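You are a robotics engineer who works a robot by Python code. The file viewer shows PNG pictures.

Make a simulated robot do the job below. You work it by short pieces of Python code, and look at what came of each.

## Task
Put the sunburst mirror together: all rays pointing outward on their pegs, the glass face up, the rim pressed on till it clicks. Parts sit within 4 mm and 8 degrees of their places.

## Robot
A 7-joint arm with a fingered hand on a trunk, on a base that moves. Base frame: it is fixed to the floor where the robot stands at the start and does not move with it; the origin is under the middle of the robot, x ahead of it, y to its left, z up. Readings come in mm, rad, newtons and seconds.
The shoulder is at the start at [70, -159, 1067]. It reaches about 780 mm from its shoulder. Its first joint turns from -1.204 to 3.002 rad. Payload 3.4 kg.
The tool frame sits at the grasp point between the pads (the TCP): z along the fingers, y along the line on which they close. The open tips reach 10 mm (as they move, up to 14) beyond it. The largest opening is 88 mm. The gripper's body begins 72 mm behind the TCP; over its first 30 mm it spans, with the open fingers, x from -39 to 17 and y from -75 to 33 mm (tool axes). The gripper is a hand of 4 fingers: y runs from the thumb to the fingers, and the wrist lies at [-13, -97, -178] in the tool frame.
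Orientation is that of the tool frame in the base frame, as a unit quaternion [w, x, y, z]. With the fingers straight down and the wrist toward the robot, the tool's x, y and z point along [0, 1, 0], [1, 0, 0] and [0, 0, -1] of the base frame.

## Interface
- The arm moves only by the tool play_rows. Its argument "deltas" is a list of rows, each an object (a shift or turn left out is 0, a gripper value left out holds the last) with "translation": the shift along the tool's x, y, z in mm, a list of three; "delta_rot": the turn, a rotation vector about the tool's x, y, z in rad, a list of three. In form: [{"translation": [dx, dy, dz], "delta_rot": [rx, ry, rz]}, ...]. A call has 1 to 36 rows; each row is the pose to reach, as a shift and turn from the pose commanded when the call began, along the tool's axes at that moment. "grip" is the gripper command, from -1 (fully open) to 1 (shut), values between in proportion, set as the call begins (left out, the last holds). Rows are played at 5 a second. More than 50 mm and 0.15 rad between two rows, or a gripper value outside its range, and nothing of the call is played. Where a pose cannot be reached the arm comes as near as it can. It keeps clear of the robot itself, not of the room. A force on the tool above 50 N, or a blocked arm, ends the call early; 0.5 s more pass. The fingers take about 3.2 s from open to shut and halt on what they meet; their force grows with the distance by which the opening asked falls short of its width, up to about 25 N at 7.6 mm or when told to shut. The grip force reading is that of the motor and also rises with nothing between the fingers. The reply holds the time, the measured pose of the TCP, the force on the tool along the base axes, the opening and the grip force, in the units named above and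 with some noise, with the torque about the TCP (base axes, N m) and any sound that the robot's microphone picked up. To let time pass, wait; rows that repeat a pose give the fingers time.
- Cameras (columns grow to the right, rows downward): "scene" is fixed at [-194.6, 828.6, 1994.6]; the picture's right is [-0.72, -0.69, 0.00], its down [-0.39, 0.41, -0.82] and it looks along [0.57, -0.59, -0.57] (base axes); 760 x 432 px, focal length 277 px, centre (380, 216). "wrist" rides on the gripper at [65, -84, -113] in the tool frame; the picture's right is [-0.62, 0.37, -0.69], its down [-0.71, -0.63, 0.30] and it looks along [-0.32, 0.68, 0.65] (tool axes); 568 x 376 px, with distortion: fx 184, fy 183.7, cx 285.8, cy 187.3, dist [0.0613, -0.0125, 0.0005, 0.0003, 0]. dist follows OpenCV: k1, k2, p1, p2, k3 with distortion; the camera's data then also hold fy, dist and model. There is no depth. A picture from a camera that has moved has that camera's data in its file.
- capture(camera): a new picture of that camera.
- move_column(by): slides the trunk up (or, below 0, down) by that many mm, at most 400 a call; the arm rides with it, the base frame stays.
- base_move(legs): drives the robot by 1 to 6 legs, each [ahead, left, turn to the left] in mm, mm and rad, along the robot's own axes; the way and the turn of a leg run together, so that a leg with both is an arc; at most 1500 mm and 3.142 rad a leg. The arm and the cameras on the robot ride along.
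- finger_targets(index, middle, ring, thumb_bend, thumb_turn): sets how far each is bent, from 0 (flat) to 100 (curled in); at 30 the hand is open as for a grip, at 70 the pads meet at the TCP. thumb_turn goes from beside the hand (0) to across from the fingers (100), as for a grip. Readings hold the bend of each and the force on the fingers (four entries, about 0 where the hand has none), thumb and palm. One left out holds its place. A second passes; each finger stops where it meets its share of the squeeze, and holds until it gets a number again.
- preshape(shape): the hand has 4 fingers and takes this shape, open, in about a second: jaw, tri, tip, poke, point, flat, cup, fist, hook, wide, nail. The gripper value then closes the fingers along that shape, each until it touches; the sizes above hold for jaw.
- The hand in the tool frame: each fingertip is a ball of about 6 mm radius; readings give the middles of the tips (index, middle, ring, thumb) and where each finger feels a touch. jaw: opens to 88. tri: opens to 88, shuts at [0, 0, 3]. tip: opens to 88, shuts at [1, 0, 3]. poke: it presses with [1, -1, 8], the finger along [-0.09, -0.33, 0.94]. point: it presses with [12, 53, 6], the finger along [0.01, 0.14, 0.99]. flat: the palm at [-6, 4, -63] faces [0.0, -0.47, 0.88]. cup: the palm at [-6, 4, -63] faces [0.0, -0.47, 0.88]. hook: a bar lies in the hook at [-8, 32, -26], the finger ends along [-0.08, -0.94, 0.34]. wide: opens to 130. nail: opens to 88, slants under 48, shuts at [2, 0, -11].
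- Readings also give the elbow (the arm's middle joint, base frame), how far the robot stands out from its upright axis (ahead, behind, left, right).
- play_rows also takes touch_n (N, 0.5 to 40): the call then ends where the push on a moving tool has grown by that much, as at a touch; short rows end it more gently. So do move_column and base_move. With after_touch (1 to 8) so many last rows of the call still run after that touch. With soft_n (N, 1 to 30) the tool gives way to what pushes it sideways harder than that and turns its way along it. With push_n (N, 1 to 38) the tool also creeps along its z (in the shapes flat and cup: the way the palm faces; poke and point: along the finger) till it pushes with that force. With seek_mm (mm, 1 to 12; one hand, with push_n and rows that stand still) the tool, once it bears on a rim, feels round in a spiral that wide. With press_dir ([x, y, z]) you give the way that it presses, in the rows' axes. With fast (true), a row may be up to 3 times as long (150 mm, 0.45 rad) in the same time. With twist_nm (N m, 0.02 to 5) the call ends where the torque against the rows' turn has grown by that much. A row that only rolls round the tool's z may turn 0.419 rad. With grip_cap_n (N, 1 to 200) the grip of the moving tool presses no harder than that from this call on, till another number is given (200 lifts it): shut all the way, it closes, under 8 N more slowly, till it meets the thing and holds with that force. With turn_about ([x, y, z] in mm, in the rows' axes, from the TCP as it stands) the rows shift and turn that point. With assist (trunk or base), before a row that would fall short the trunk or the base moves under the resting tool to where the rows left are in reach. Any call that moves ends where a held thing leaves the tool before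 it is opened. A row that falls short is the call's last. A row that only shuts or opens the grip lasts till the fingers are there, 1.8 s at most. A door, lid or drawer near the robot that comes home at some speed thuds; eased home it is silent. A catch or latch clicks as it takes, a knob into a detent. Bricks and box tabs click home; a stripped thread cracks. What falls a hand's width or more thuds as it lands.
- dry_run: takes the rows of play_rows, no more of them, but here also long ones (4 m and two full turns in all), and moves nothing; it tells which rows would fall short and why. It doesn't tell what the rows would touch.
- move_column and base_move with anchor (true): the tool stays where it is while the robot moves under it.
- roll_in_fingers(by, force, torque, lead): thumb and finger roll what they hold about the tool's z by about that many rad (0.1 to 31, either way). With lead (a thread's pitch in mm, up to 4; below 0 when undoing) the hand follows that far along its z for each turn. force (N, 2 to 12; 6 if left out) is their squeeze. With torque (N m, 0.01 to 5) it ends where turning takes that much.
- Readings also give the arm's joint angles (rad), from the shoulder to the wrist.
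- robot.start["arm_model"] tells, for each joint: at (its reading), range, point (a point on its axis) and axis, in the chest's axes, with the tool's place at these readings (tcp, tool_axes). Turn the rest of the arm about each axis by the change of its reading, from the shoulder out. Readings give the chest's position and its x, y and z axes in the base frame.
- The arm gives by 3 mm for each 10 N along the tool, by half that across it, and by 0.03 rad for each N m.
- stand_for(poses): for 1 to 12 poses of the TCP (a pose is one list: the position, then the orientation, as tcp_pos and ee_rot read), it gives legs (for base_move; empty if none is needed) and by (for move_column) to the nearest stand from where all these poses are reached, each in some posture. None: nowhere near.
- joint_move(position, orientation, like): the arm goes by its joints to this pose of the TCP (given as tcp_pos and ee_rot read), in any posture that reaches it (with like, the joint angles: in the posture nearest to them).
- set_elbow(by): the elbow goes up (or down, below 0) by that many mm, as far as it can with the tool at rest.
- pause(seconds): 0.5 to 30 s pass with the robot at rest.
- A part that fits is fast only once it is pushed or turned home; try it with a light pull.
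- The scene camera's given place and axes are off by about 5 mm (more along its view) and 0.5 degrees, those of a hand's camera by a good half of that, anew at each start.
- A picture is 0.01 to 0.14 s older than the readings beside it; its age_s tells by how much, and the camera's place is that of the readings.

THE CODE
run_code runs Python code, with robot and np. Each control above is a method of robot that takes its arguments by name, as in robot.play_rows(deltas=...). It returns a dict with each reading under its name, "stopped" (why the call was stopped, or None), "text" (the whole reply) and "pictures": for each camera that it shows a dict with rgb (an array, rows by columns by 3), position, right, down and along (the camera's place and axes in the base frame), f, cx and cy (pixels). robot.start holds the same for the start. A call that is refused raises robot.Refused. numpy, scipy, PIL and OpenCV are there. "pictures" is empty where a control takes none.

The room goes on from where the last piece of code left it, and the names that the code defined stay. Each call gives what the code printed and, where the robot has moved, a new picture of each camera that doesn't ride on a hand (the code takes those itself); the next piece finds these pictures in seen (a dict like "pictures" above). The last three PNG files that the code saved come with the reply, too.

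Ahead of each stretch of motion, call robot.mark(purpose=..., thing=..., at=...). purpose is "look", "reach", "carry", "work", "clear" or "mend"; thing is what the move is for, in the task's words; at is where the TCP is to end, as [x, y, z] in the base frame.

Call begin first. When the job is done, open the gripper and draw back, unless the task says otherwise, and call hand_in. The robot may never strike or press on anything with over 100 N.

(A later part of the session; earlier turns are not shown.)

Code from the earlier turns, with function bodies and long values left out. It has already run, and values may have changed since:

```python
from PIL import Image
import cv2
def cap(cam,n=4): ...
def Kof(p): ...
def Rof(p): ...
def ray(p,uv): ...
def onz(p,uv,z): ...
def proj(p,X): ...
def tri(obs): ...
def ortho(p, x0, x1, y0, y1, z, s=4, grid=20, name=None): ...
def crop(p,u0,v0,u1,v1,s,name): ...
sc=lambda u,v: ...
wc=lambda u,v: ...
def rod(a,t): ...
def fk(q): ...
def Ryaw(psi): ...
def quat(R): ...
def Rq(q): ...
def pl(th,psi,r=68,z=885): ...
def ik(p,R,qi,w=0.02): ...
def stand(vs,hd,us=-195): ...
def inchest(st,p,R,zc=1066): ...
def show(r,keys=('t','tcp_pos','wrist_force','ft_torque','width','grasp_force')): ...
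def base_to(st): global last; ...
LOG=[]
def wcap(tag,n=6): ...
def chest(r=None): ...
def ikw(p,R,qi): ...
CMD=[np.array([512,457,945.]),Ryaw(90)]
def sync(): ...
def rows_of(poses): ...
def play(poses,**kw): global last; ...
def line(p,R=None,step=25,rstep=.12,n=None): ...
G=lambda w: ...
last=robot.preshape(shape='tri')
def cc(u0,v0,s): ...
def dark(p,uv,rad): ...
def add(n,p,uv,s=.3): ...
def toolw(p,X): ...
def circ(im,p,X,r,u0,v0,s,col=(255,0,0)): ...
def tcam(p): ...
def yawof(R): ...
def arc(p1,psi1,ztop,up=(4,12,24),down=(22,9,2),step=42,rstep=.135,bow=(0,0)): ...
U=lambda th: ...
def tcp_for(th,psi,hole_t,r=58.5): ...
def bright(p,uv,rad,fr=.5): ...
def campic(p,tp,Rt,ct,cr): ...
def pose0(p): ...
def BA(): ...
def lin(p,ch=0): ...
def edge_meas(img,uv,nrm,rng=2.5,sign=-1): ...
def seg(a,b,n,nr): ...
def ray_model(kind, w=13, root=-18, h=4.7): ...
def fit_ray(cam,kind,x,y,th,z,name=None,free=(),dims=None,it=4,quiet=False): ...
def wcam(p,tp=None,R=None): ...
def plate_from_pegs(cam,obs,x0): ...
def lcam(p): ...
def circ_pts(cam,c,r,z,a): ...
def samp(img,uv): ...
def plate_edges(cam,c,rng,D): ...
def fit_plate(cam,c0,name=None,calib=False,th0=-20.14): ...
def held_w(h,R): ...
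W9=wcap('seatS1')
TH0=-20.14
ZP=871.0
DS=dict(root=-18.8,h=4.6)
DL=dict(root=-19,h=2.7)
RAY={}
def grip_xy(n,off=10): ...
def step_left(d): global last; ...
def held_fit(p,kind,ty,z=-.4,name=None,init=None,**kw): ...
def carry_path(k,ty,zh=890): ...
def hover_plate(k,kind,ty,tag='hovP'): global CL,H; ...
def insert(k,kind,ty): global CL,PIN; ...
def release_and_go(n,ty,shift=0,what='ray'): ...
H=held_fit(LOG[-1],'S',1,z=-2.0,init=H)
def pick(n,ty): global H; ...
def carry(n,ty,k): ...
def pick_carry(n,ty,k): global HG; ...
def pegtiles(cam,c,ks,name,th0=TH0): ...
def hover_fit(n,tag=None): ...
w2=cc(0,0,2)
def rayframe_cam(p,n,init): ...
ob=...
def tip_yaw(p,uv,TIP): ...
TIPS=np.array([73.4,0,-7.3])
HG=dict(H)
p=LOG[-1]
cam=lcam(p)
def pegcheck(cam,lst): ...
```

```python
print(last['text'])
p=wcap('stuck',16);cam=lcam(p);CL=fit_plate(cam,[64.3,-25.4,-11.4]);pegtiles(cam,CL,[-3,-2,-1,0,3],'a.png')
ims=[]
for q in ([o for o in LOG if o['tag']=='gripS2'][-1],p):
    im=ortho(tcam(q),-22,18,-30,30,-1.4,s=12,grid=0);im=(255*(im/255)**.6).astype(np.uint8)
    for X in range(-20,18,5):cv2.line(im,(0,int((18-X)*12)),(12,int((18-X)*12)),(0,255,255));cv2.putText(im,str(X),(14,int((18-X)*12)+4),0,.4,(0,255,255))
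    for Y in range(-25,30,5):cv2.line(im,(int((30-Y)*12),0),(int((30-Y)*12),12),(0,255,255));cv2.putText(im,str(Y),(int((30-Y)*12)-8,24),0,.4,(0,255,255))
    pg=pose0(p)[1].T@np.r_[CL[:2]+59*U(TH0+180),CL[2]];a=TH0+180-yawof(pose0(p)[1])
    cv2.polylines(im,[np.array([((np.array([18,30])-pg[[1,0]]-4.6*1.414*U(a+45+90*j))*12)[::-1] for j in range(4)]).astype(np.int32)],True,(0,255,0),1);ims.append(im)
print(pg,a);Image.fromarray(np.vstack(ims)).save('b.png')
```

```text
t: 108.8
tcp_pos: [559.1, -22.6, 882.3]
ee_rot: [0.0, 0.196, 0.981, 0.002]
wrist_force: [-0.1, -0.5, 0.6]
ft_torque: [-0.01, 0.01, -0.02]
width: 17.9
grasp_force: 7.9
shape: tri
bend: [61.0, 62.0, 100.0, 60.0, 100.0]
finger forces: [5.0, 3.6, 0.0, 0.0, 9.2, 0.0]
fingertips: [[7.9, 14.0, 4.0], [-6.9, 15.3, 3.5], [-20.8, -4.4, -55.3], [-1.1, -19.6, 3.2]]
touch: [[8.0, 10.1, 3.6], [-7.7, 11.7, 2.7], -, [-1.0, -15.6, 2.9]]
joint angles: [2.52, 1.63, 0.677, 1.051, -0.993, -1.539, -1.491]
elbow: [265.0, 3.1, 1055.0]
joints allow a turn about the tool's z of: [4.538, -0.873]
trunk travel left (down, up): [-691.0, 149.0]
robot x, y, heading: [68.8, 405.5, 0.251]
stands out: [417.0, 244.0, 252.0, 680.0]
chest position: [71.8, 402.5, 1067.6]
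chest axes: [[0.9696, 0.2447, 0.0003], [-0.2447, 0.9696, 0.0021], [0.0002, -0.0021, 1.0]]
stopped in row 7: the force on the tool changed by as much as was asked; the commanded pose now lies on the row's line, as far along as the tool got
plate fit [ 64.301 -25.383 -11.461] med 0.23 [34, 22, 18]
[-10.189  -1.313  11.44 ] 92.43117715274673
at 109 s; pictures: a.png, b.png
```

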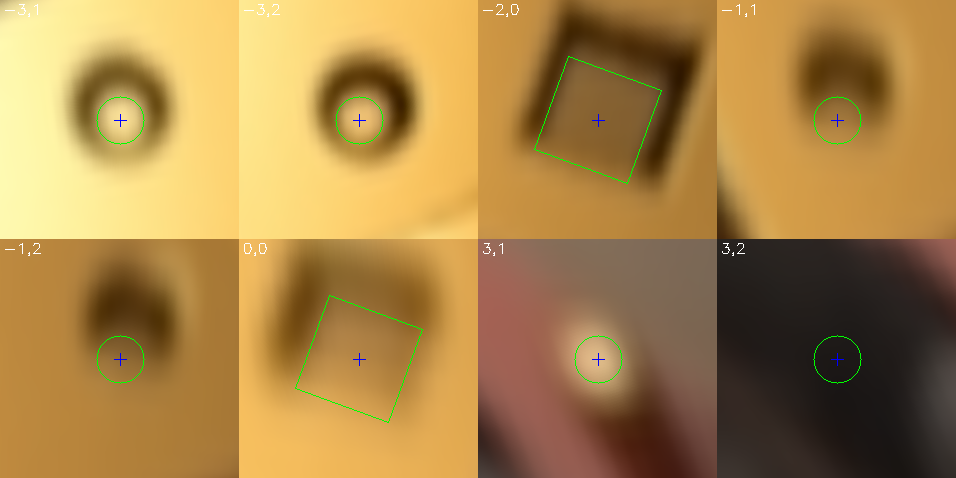

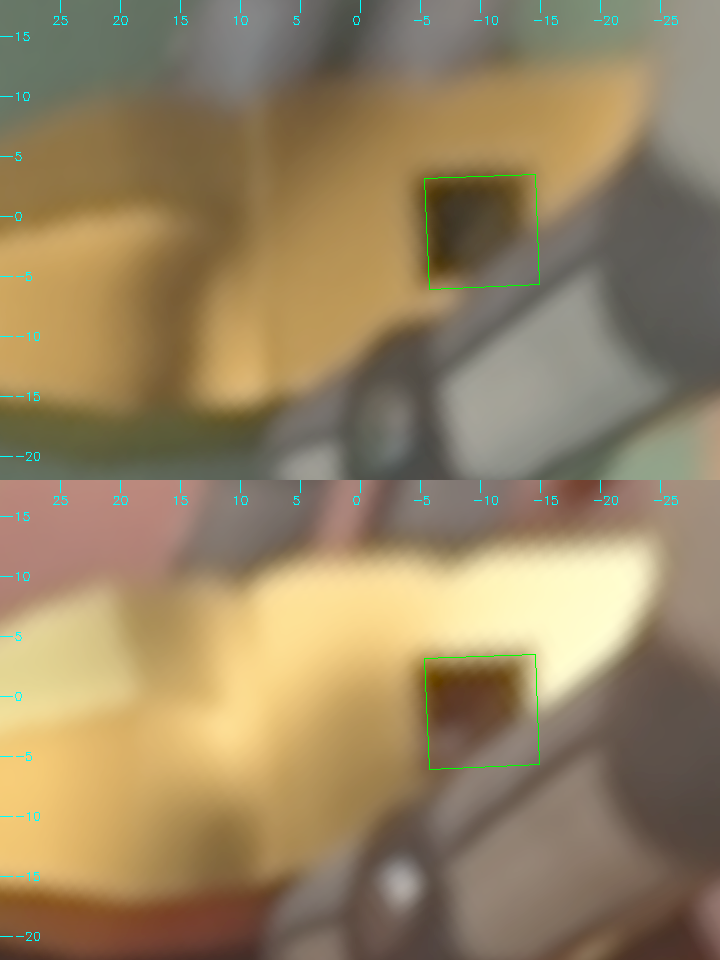

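```python
def retry(dX,dY,k,kind,ty,touch=4):
    global PIN
    xy,zp,R=PIN;CMD[0]=np.array([*xy,CMD[0][2]]);CMD[1]=R;z0=CMD[0][2];xy=xy+(R@[dY,dX,0])[:2];zp=z0+CL[2]
    robot.mark(purpose='carry',thing='short ray' if kind=='S' else 'long ray',at=[*map(float,xy),874])
    path=[(np.array([*xy,z0+.3]),R)]+[(np.array([*xy,zp+h]),R) for h in (11,10,9,7.7,6.4,5.1,3.9,2.7,1.7)]
    play(path,touch_n=touch);show(last);PIN=(xy,zp,R)
    p=wcap('seat');c=fit_plate(lcam(p),[*CL[:2],ZP-last['tcp_pos'][2]]);h=held_fit(p,kind,ty,z=H['z'],init=H)
    print('err',c[:2]+59*U(TH0+45*k)-held_w(h,pose0(p)[1])[:2],'peg top below TCP',c[2],'peg in tool',pose0(p)[1].T@np.r_[c[:2]+59*U(TH0+45*k),c[2]]);crop(p,220,160,340,280,8,'b.png');return c[2]>-4.8
retry(-.3,-1.2,4,'S',-1)
```

```text
{'t': 110.3, 'tcp_pos': [560.5, -22.2, 881.9], 'wrist_force': [-2.0, 1.7, 0.9], 'ft_torque': [-0.02, 0.02, -0.03], 'width': 18.4, 'grasp_force': 8.0} yaw 67.4 zax [ 0.001  0.004 -1.   ] stopped: stopped in row 5: the force on the tool changed by as much as was asked; the commanded pose now lies on the row's line, as far along as the tool got
plate fit [ 63.669 -24.816 -11.669] med 0.15 [34, 22, 17]
{'x': -1.23, 'y': -8.89, 'th': 91.76, 'z': -1.4, 'w': 13.0, 'root': -18.8, 'h': 4.6, 'b': 0.0, 'med': 0.06, 'n': 23.0}
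err [0.539 0.042] peg top below TCP -11.669334822948674 peg in tool [-9.394 -1.036 11.646]
at 110 s; pictures: scene, b.png
```

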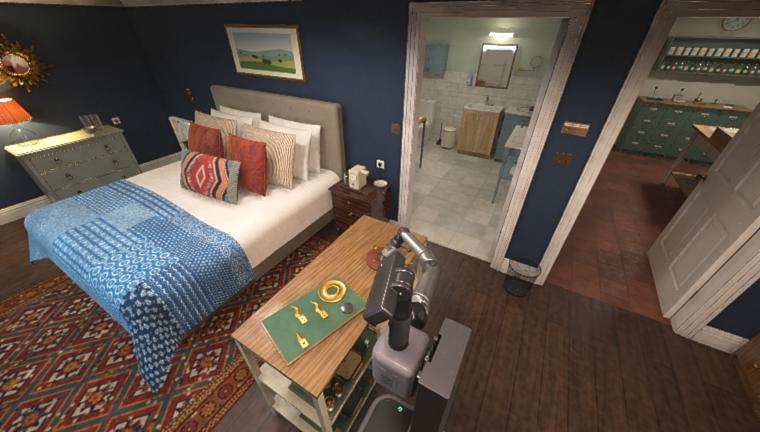

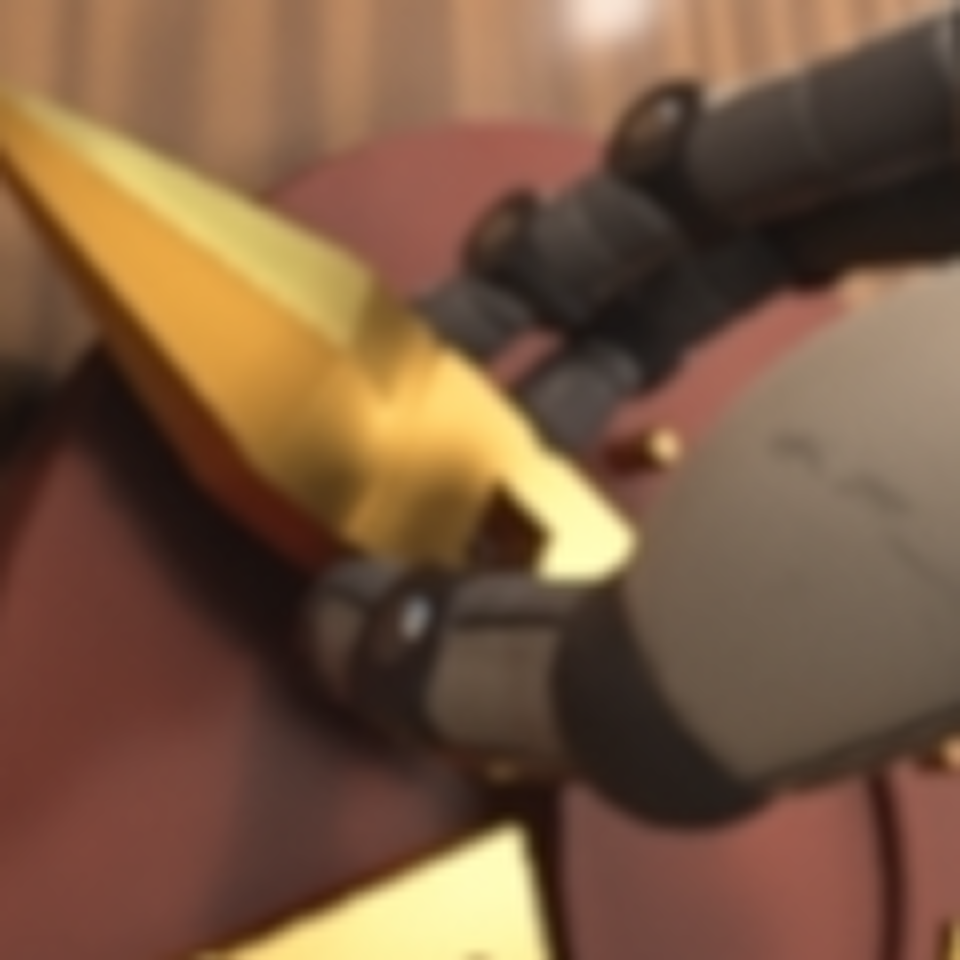

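```python
print(last['text'])
q=[o for o in LOG if o['tag']=='gripS2'][-1];T=tcam(q);c8=cc(170,130,8)
top=onz(T,c8(125,273),-1.4);print(top)
for z in (-9.4,-10.4,-11.4,-12.4):print(z,onz(T,c8(87,303),z))
L=lcam(W9);c9=cc(220,160,10);top=onz(L,c9(476,76),-3.3);print(top)
for z in (-10,-11,-12):print(z,onz(L,c9(427,108),z))
# neighbours in the grip picture give the height of the rays' top in the tool frame
cam=lcam(q);t0=pose0(q)[0];print(t0)
for n in ('S3','L2'):
    r=fit_ray(cam,n[0],RAY[n][0]-t0[0],RAY[n][1]+1.3-t0[1],RAY[n][2],-1.4,dims=DS if n[0]=='S' else DL)
    r=fit_ray(cam,n[0],r['x'],r['y'],r['th'],-1.4,dims=DS if n[0]=='S' else DL,free=('z','b'),name=n+'.png')
```

```text
t: 110.3
tcp_pos: [560.5, -22.2, 881.9]
ee_rot: [0.0, 0.196, 0.981, 0.002]
wrist_force: [-2.0, 1.7, 0.9]
ft_torque: [-0.02, 0.02, -0.03]
width: 18.4
grasp_force: 8.0
shape: tri
bend: [61.0, 62.0, 100.0, 58.0, 100.0]
finger forces: [5.8, 3.5, 0.0, 0.0, 8.9, 0.0]
fingertips: [[7.9, 14.0, 4.0], [-6.9, 15.3, 3.5], [-20.8, -4.4, -55.3], [-0.3, -18.7, 2.2]]
touch: [[7.4, 10.0, 4.0], [-7.6, 10.9, 2.5], -, [0.3, -14.9, 2.4]]
joint angles: [2.513, 1.616, 0.663, 1.033, -0.97, -1.534, -1.503]
elbow: [270.2, 4.0, 1056.7]
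joints allow a turn about the tool's z of: [4.538, -0.873]
trunk travel left (down, up): [-691.0, 149.0]
robot x, y, heading: [68.8, 405.6, 0.251]
stands out: [417.0, 244.0, 252.0, 681.0]
chest position: [70.6, 403.6, 1065.7]
chest axes: [[0.9696, 0.2448, 0.0007], [-0.2448, 0.9696, 0.0014], [-0.0003, -0.0016, 1.0]]
stopped in row 5: the force on the tool changed by as much as was asked; the commanded pose now lies on the row's line, as far along as the tool got
[-20.718  75.965  -1.4  ]
-9.4 [-20.388  76.563  -9.4  ]
-10.4 [-19.855  76.657 -10.4  ]
-11.4 [-19.322  76.75  -11.4  ]
-12.4 [-18.789  76.844 -12.4  ]
[-20.054  43.559  -3.3  ]
-10 [-20.316  42.794 -10.   ]
-11 [-19.742  43.622 -11.   ]
-12 [-19.169  44.451 -12.   ]
[504.377 513.721 872.139]
{'x': -5.6, 'y': 58.99, 'th': -5.58, 'z': -1.4, 'w': 13.0, 'root': -18.8, 'h': 4.6, 'b': 0.0, 'med': 0.14, 'n': 32.0}
{'x': -4.77, 'y': 59.37, 'th': -5.65, 'z': 0.13, 'w': 13.0, 'root': -18.8, 'h': 4.6, 'b': -0.63, 'med': 0.05, 'n': 50.0}
{'x': 95.35, 'y': -2.7, 'th': -6.7, 'z': -1.4, 'w': 13.0, 'root': -19.0, 'h': 2.7, 'b': 0.0, 'med': 0.11, 'n': 36.0}
{'x': 95.2, 'y': -2.22, 'th': -6.71, 'z': -0.76, 'w': 13.0, 'root': -19.0, 'h': 2.7, 'b': -0.21, 'med': 0.09, 'n': 42.0}
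at 110 s; pictures: S3.png, L2.png
```

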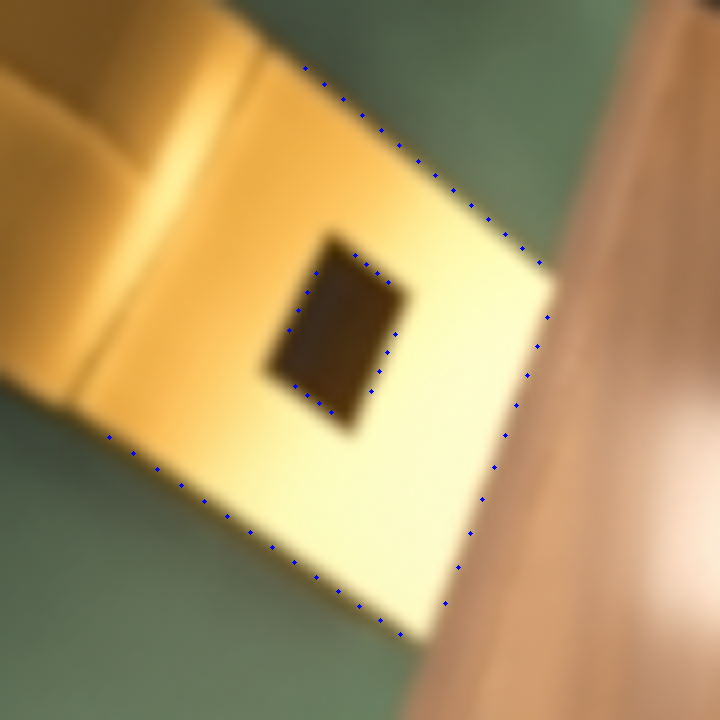

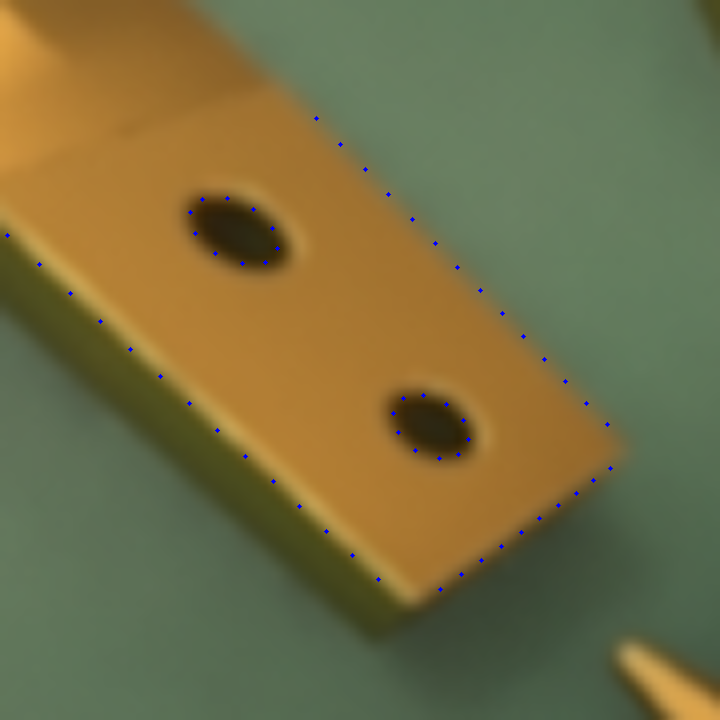

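```python
last=robot.pause(seconds=0.6);print(last['text'])
Rm=Rq(last['ee_rot']);print(Rm.T@np.array(last['mean force']))
ps=[o for o in LOG if o['tag']=='gripS2']+[o for o in LOG if o['tag']=='hovP'][-1:]+[o for o in LOG if o['tag']=='stuck']+[wcap('stuck2')]
ims=[cv2.resize(o['rgb'][160:270,200:320],None,fx=5,fy=5,interpolation=cv2.INTER_CUBIC) for o in ps]
Image.fromarray((255*(np.vstack([np.hstack(ims[:2]),np.hstack(ims[2:])])/255)**.7).astype(np.uint8)).save('a.png')
```

```text
t: 110.9
tcp_pos: [560.5, -22.5, 881.9]
ee_rot: [0.0, 0.195, 0.981, 0.003]
wrist_force: [-2.5, 1.2, 1.3]
mean force: [-2.28, 1.46, 1.57]
ft_torque: [0.03, -0.01, 0.0]
width: 19.7
grasp_force: 7.6
shape: tri
bend: [61.0, 62.0, 100.0, 57.0, 100.0]
finger forces: [6.0, 3.7, 0.0, 0.1, 8.8, 0.0]
fingertips: [[7.9, 14.0, 4.0], [-6.9, 15.3, 3.5], [-20.8, -4.4, -55.3], [-0.3, -18.7, 2.2]]
touch: [[7.8, 10.9, 3.9], [-6.8, 11.1, 3.0], -, [1.4, -14.5, 1.7]]
joint angles: [2.513, 1.616, 0.663, 1.031, -0.97, -1.536, -1.506]
elbow: [270.2, 4.0, 1056.7]
trunk travel left (down, up): [-691.0, 149.0]
robot x, y, heading: [68.8, 405.5, 0.251]
stands out: [417.0, 244.0, 252.0, 682.0]
chest position: [70.8, 403.6, 1065.7]
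chest axes: [[0.9696, 0.2448, 0.0005], [-0.2448, 0.9696, 0.0015], [-0.0001, -0.0016, 1.0]]
[ 2.667  0.486 -1.564]
at 111 s; pictures: scene, a.png
```

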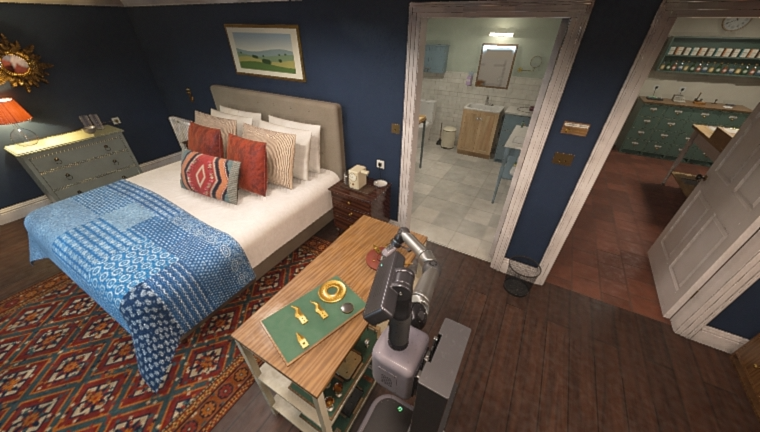

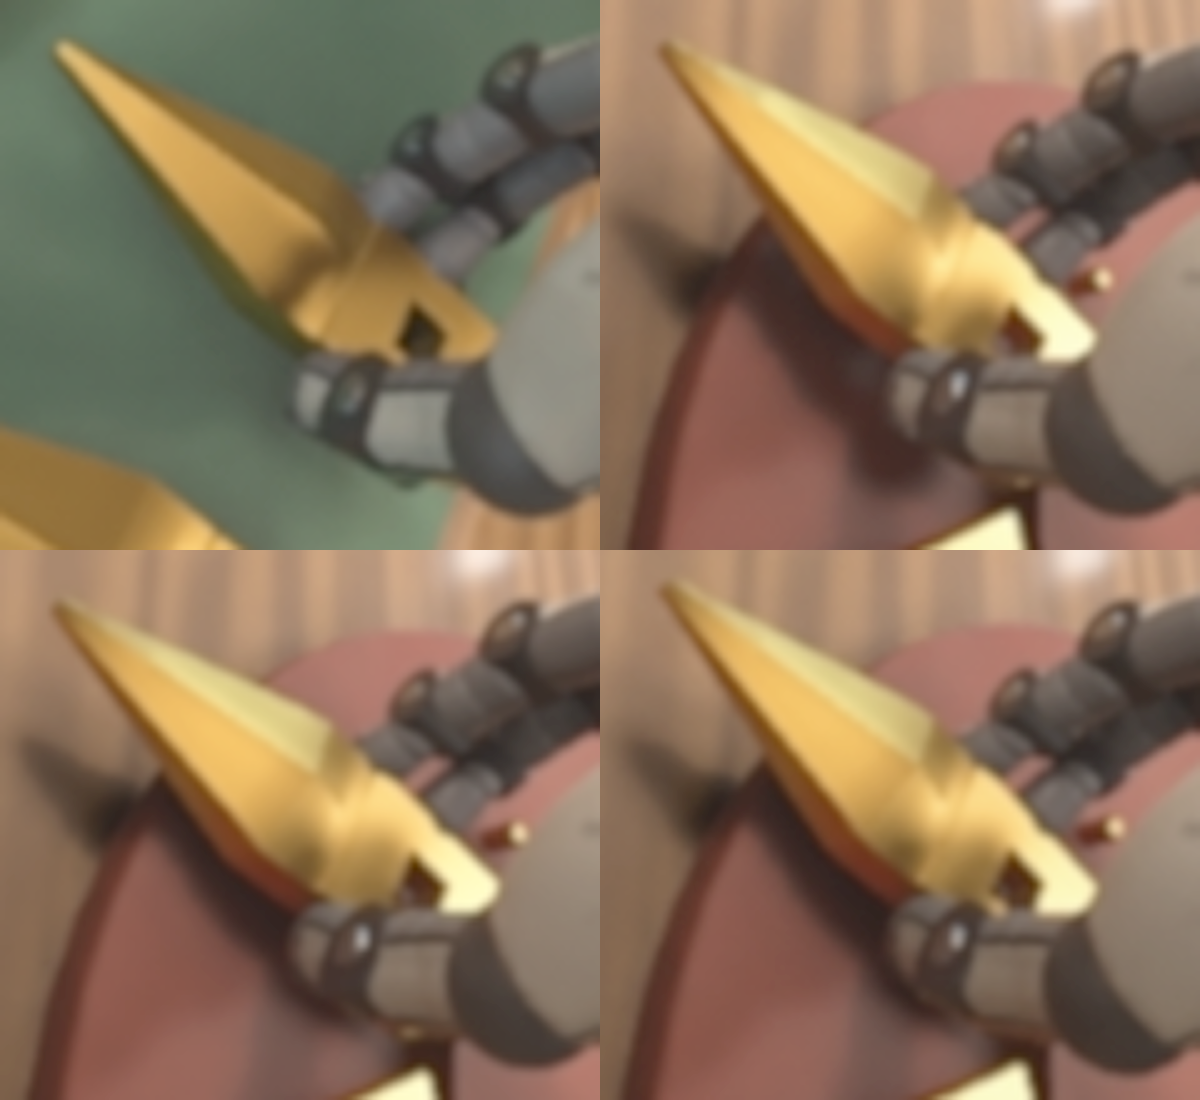

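```python
CL=np.array([63.67,-24.8,-11.67])
retry(-.2,2.3,4,'S',-1,touch=5);print(Rq(last['ee_rot']).T@np.array(last['wrist_force']))
```

```text
{'t': 113.8, 'tcp_pos': [559.8, -22.9, 873.7], 'wrist_force': [-0.5, -0.5, 2.5], 'ft_torque': [0.0, -0.03, 0.0], 'width': 19.7, 'grasp_force': 8.3} yaw 67.52 zax [ 0.003  0.005 -1.   ] stopped: stopped in row 10: the force on the tool changed by as much as was asked; the commanded pose now lies on the row's line, as far along as the tool got
plate fit [ 64.929 -24.796  -3.622] med 0.19 [32, 23, 18]
{'x': -1.41, 'y': -9.97, 'th': 93.11, 'z': -1.4, 'w': 13.0, 'root': -18.8, 'h': 4.6, 'b': 0.0, 'med': 0.05, 'n': 18.0}
err [0.861 0.631] peg top below TCP -3.6221109609669533 peg in tool [-10.527  -0.515   3.615]
[ 0.269 -0.638 -2.504]
at 114 s; pictures: scene, b.png
```

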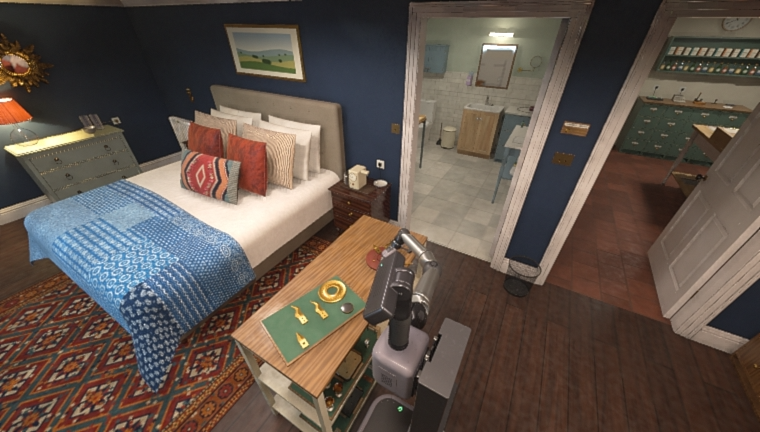

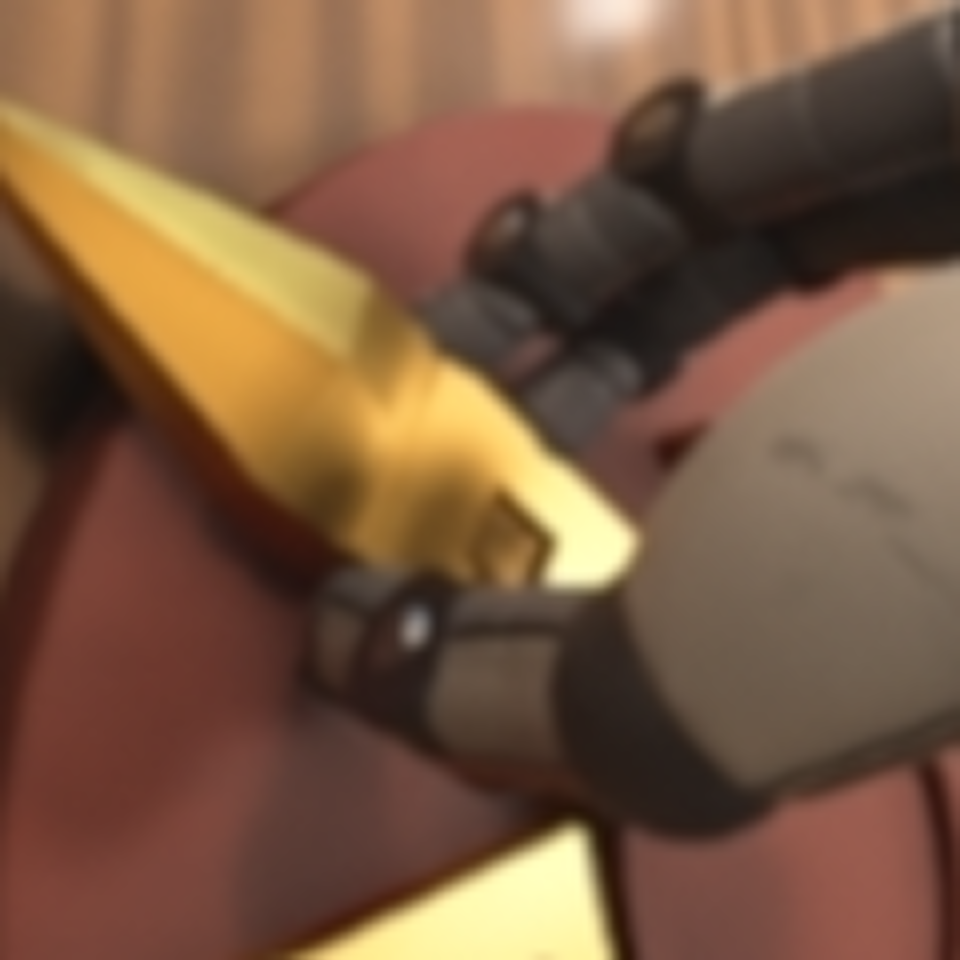

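```python
held_fit.__defaults__=(-2.4,None,None);TIPL=np.array([114.4,8.7,-7.3])
RAY['L2']=(600,512,-6.8);RAY['S3']=(499.4,574,-5.7);RAY['L1']=(599.6,452.5,-1.7)
def pick_carry(n,ty,k):
    global HG
    if not pick(n,ty):return
    HG=dict(H);ff=last['finger forces']
    if not(16<last['width']<26 and ff[0]>1 and ff[1]>1 and H['n']>12 and abs(H['th']+90*ty)<6 and abs(H['y']-10*ty)<3):print('check grip');return
    carry(n,ty,k)
release_and_go('L2',-1,shift=35,what='short ray')
```

```text
27 every row is in reach

{'t': 115.3, 'tcp_pos': [559.9, -23.0, 873.6], 'wrist_force': [0.3, -0.1, -0.7], 'ft_torque': [-0.02, -0.01, -0.01], 'width': 37.0, 'grasp_force': 0.1} yaw 67.51 zax [ 0.001  0.006 -1.   ] stopped: None
{'t': 121.3, 'tcp_pos': [618.4, 477.1, 909.7], 'wrist_force': [0.3, -0.2, 0.0], 'ft_torque': [-0.03, 0.03, 0.0], 'width': 37.1, 'grasp_force': 0.1} yaw -96.65 zax [-0.004  0.002 -1.   ] stopped: None
[2.0, -0.059, 0.707, 0.946, -0.988, -1.787, 2.59]
{'t': 122.8, 'tcp_pos': [609.3, 511.7, 909.3], 'wrist_force': [-0.7, -0.4, 0.7], 'ft_torque': [-0.01, 0.0, 0.01], 'width': 37.1, 'grasp_force': 0.0} yaw -96.54 zax [-0.006  0.    -1.   ] stopped: None
[63.9, 438.1, 1067.9] [63.9, 439.7, 0.247]
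{'x': 601.16, 'y': 512.22, 'th': -6.87, 'z': 872.0, 'w': 13.0, 'root': -19.0, 'h': 2.7, 'b': 0.0, 'med': 0.11, 'n': 28.0}
before (600, 512, -6.8)
at 123 s; pictures: scene, a.png, w.png
```

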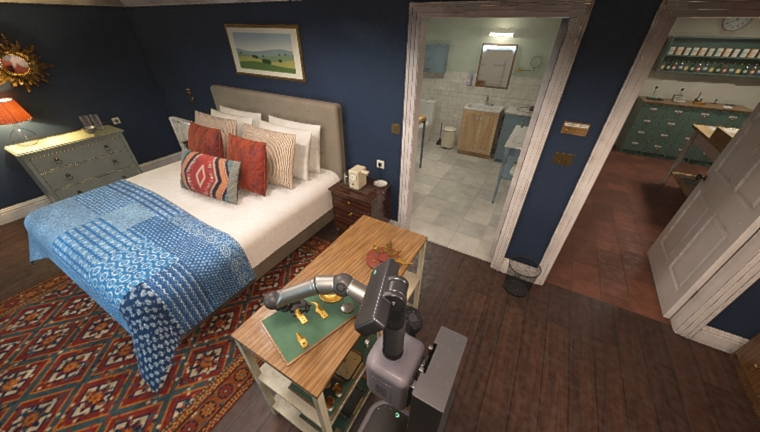

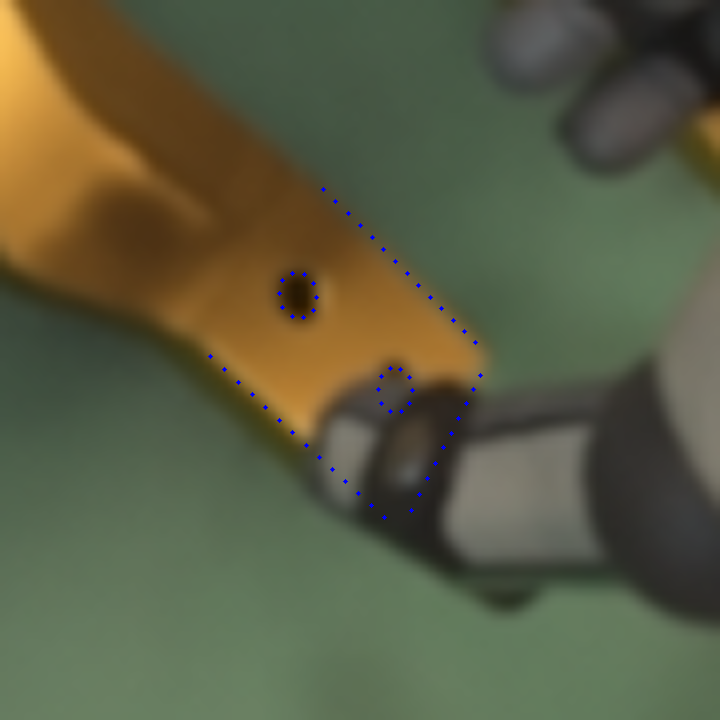

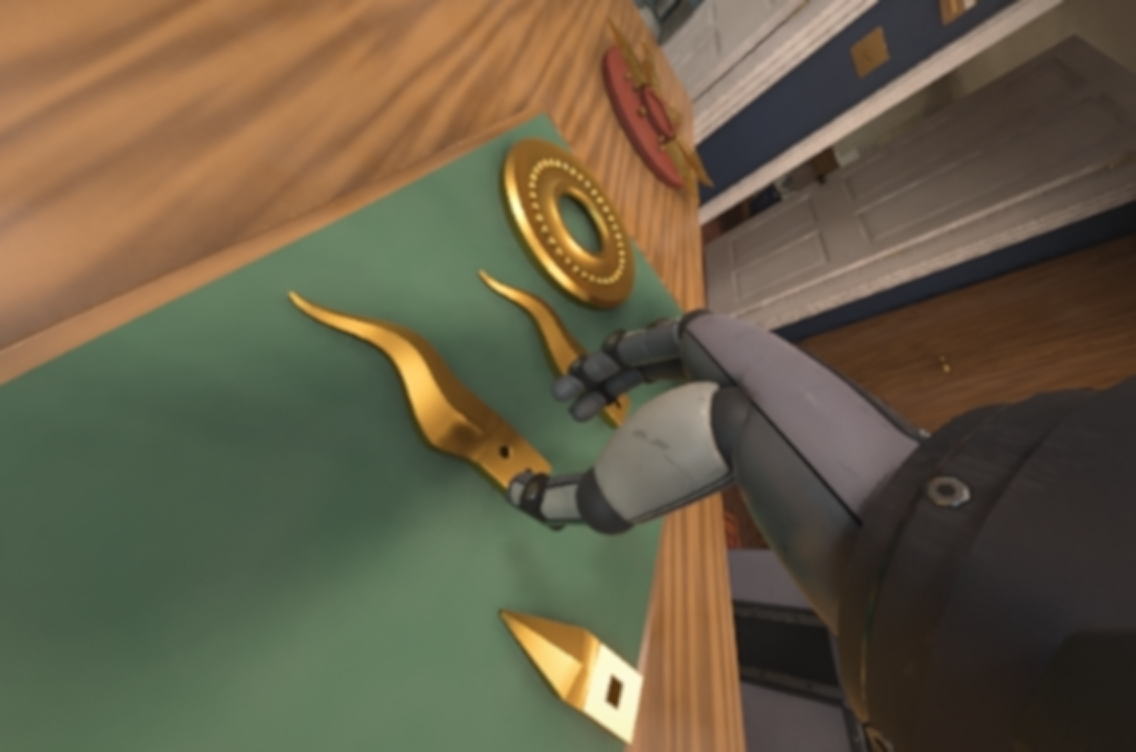

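```python
q=rayframe_cam(LOG[-1],'L2',RAY['L2']);ob2=ob[1:]+[(q,w2(290,292))];print(tri(ob2),onz(q,w2(290,292),-7.3))
RAY['L2']=(601,512.2,-6.87)
pick_carry('L2',-1,3);crop(LOG[-1],140,100,320,250,7,'c.png');
```

```text
{'x': 601.15, 'y': 511.89, 'th': -6.8, 'z': 872.0, 'w': 13.0, 'root': -19.0, 'h': 2.7, 'b': 0.0, 'med': 0.11, 'n': 28.0}
(array([113.996,   8.887,  -6.979]), [array([ 0. , -1.4]), array([ 0.3, -0.1]), array([-0. ,  1.1]), array([0.1, 0.2])]) [114.201   8.662  -7.3  ]
{'t': 125.4, 'tcp_pos': [611.8, 510.6, 872.9], 'wrist_force': [1.2, 0.8, 2.2], 'ft_torque': [-0.06, 0.01, 0.02], 'width': 36.8, 'grasp_force': 0.1} yaw -97.0 zax [ 0.004  0.002 -1.   ] stopped: None
[2.0, 0.0, 0.0, 0.1, 0.0, 0.0] [[9.9, 24.7, 10.7], None, None, None]
{'t': 127.1, 'tcp_pos': [611.3, 510.6, 873.0], 'wrist_force': [-0.2, -0.7, 2.5], 'ft_torque': [-0.07, -0.05, 0.02], 'width': 19.7, 'grasp_force': 8.4} yaw -97.0 zax [ 0.004  0.002 -1.   ] stopped: None
[7.3, 3.6, 0.1, 0.1, 8.3, 0.0] [[7.9, 15.2, 3.8], [-8.1, 16.0, 3.3], [-21.1, -6.3, -50.7], [-0.2, -19.0, 2.7]]
{'x': -2.02, 'y': -10.92, 'th': 79.82, 'z': -2.4, 'w': 13.0, 'root': -19.0, 'h': 2.7, 'b': 0.0, 'med': 0.2, 'n': 11.0}
{'x': 5.38, 'y': -15.93, 'th': 80.53, 'z': -11.56, 'w': 13.0, 'root': -19.0, 'h': 2.7, 'b': 0.0, 'med': 0.12, 'n': 11.0}
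finger centre -0.30000000000000027
check grip
at 127 s; pictures: scene, a.png, c.png
```

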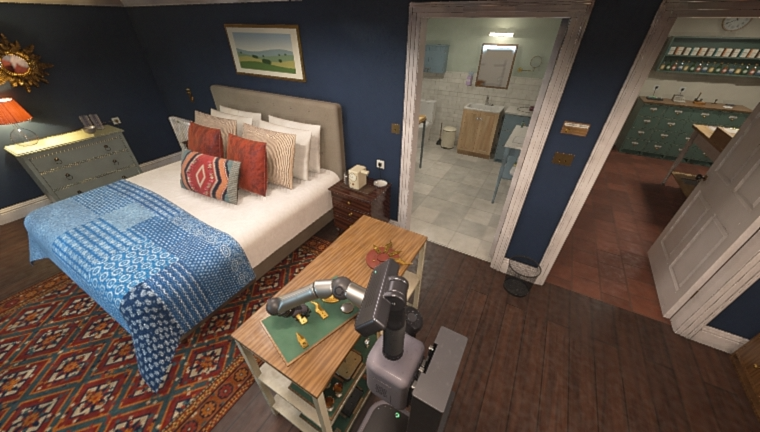

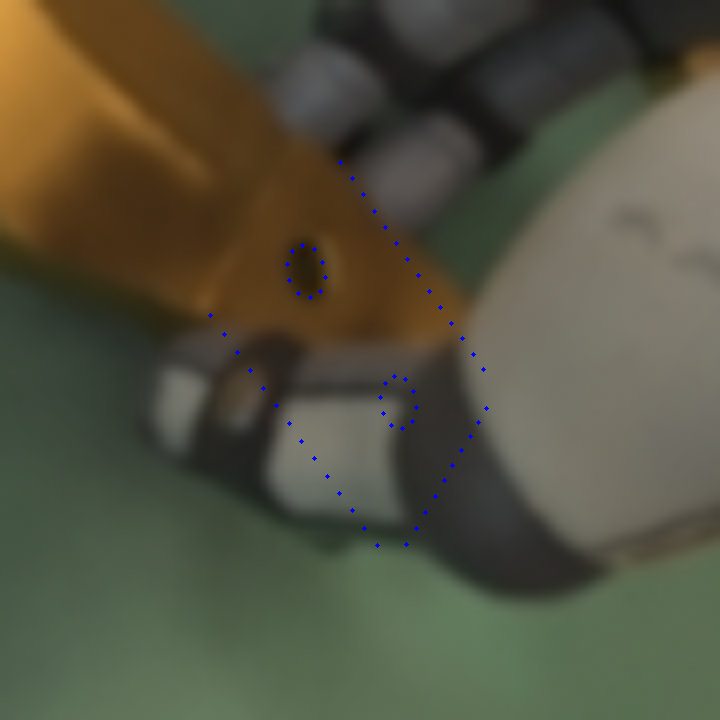

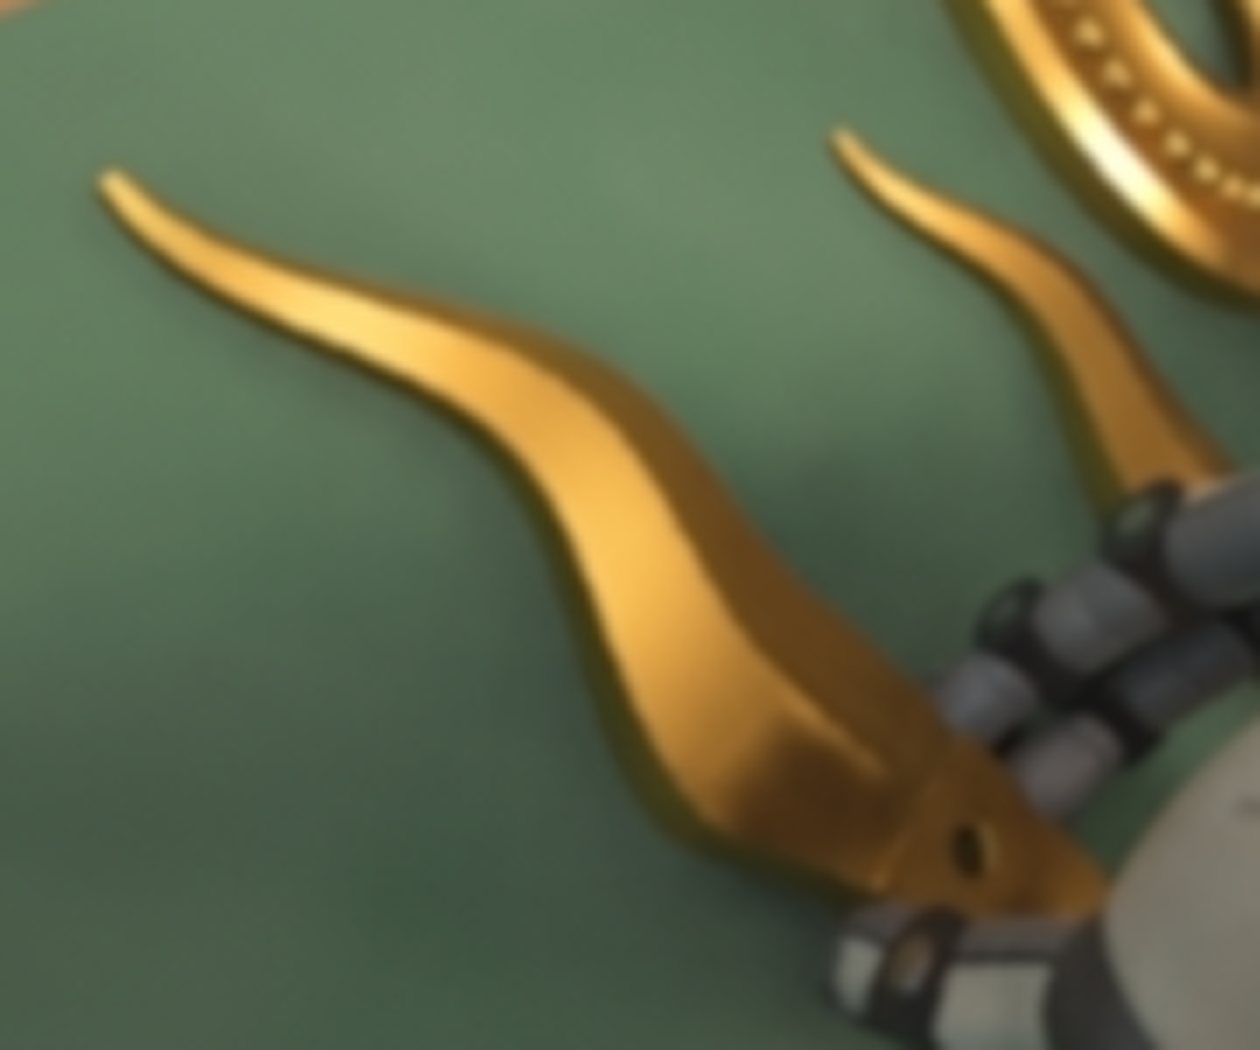

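```python
TIPL=np.array([114.2,8.7,-7.3]);c7b=cc(140,100,7)
def held_LB(p,hole_uv,tip_uv,z=-2.2):
    T=tcam(p);h=onz(T,hole_uv,z)[:2];t=onz(T,tip_uv,z+TIPL[2])[:2];v=t-h;m=TIPL[:2]-[9,0]
    th=np.degrees(np.arctan2(v[1],v[0])-np.arctan2(m[1],m[0]));o=h-9*U(th);print('len',np.linalg.norm(v),np.linalg.norm(m),o,th);return dict(x=o[0],y=o[1],th=th,z=z)
p=LOG[-1];hu=dark(p,c7b(970,850),4.5);print(hu,c7b(970,850))
H=held_LB(p,hu,c7b(103,173));HG=dict(H)
carry('L2',-1,3);crop(LOG[-1],140,100,320,250,7,'c.png');
```

```text
(np.float64(277.62437368676257), np.float64(221.10602877000161)) (278.1428571428571, 221.0)
len 106.9948728776816 105.55913034882393 [ -0.359 -10.664] 90.71910799044385
24 [594.163  15.611] 24.140892009556154 every row is in reach

{'t': 132.4, 'tcp_pos': [593.7, 14.0, 890.4], 'wrist_force': [0.5, 0.4, -1.2], 'ft_torque': [-0.03, 0.01, -0.01], 'width': 19.4, 'grasp_force': 8.1} yaw 23.92 zax [ 0.004 -0.001 -1.   ] stopped: None
[2.576, 1.819, 0.836, 1.377, -1.489, -1.222, -0.581] [4.9, 3.3, 0.0, 0.0, 8.3, 0.0] [[7.9, 15.2, 3.8], [-8.2, 15.2, 3.1], [-21.7, -4.0, -55.1], [-0.3, -19.1, 3.5]]
{'x': 0.03, 'y': -10.65, 'th': 93.31, 'z': -2.2, 'w': 13.0, 'root': -19.0, 'h': 2.7, 'b': 0.0, 'med': 0.18, 'n': 21.0}
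{'x': -7.5, 'y': -5.16, 'th': 88.57, 'z': 7.21, 'w': 13.0, 'root': -19.0, 'h': 2.7, 'b': 0.0, 'med': 0.09, 'n': 16.0}
plate fit [ 31.791 -62.804 -19.408] med 0.21 [24, 20, 20]
plate world [625.954 -47.193 870.592] shift [2.626 0.445] dpsi -2.39
at 132 s; pictures: scene, b.png, a.png, c.png
```

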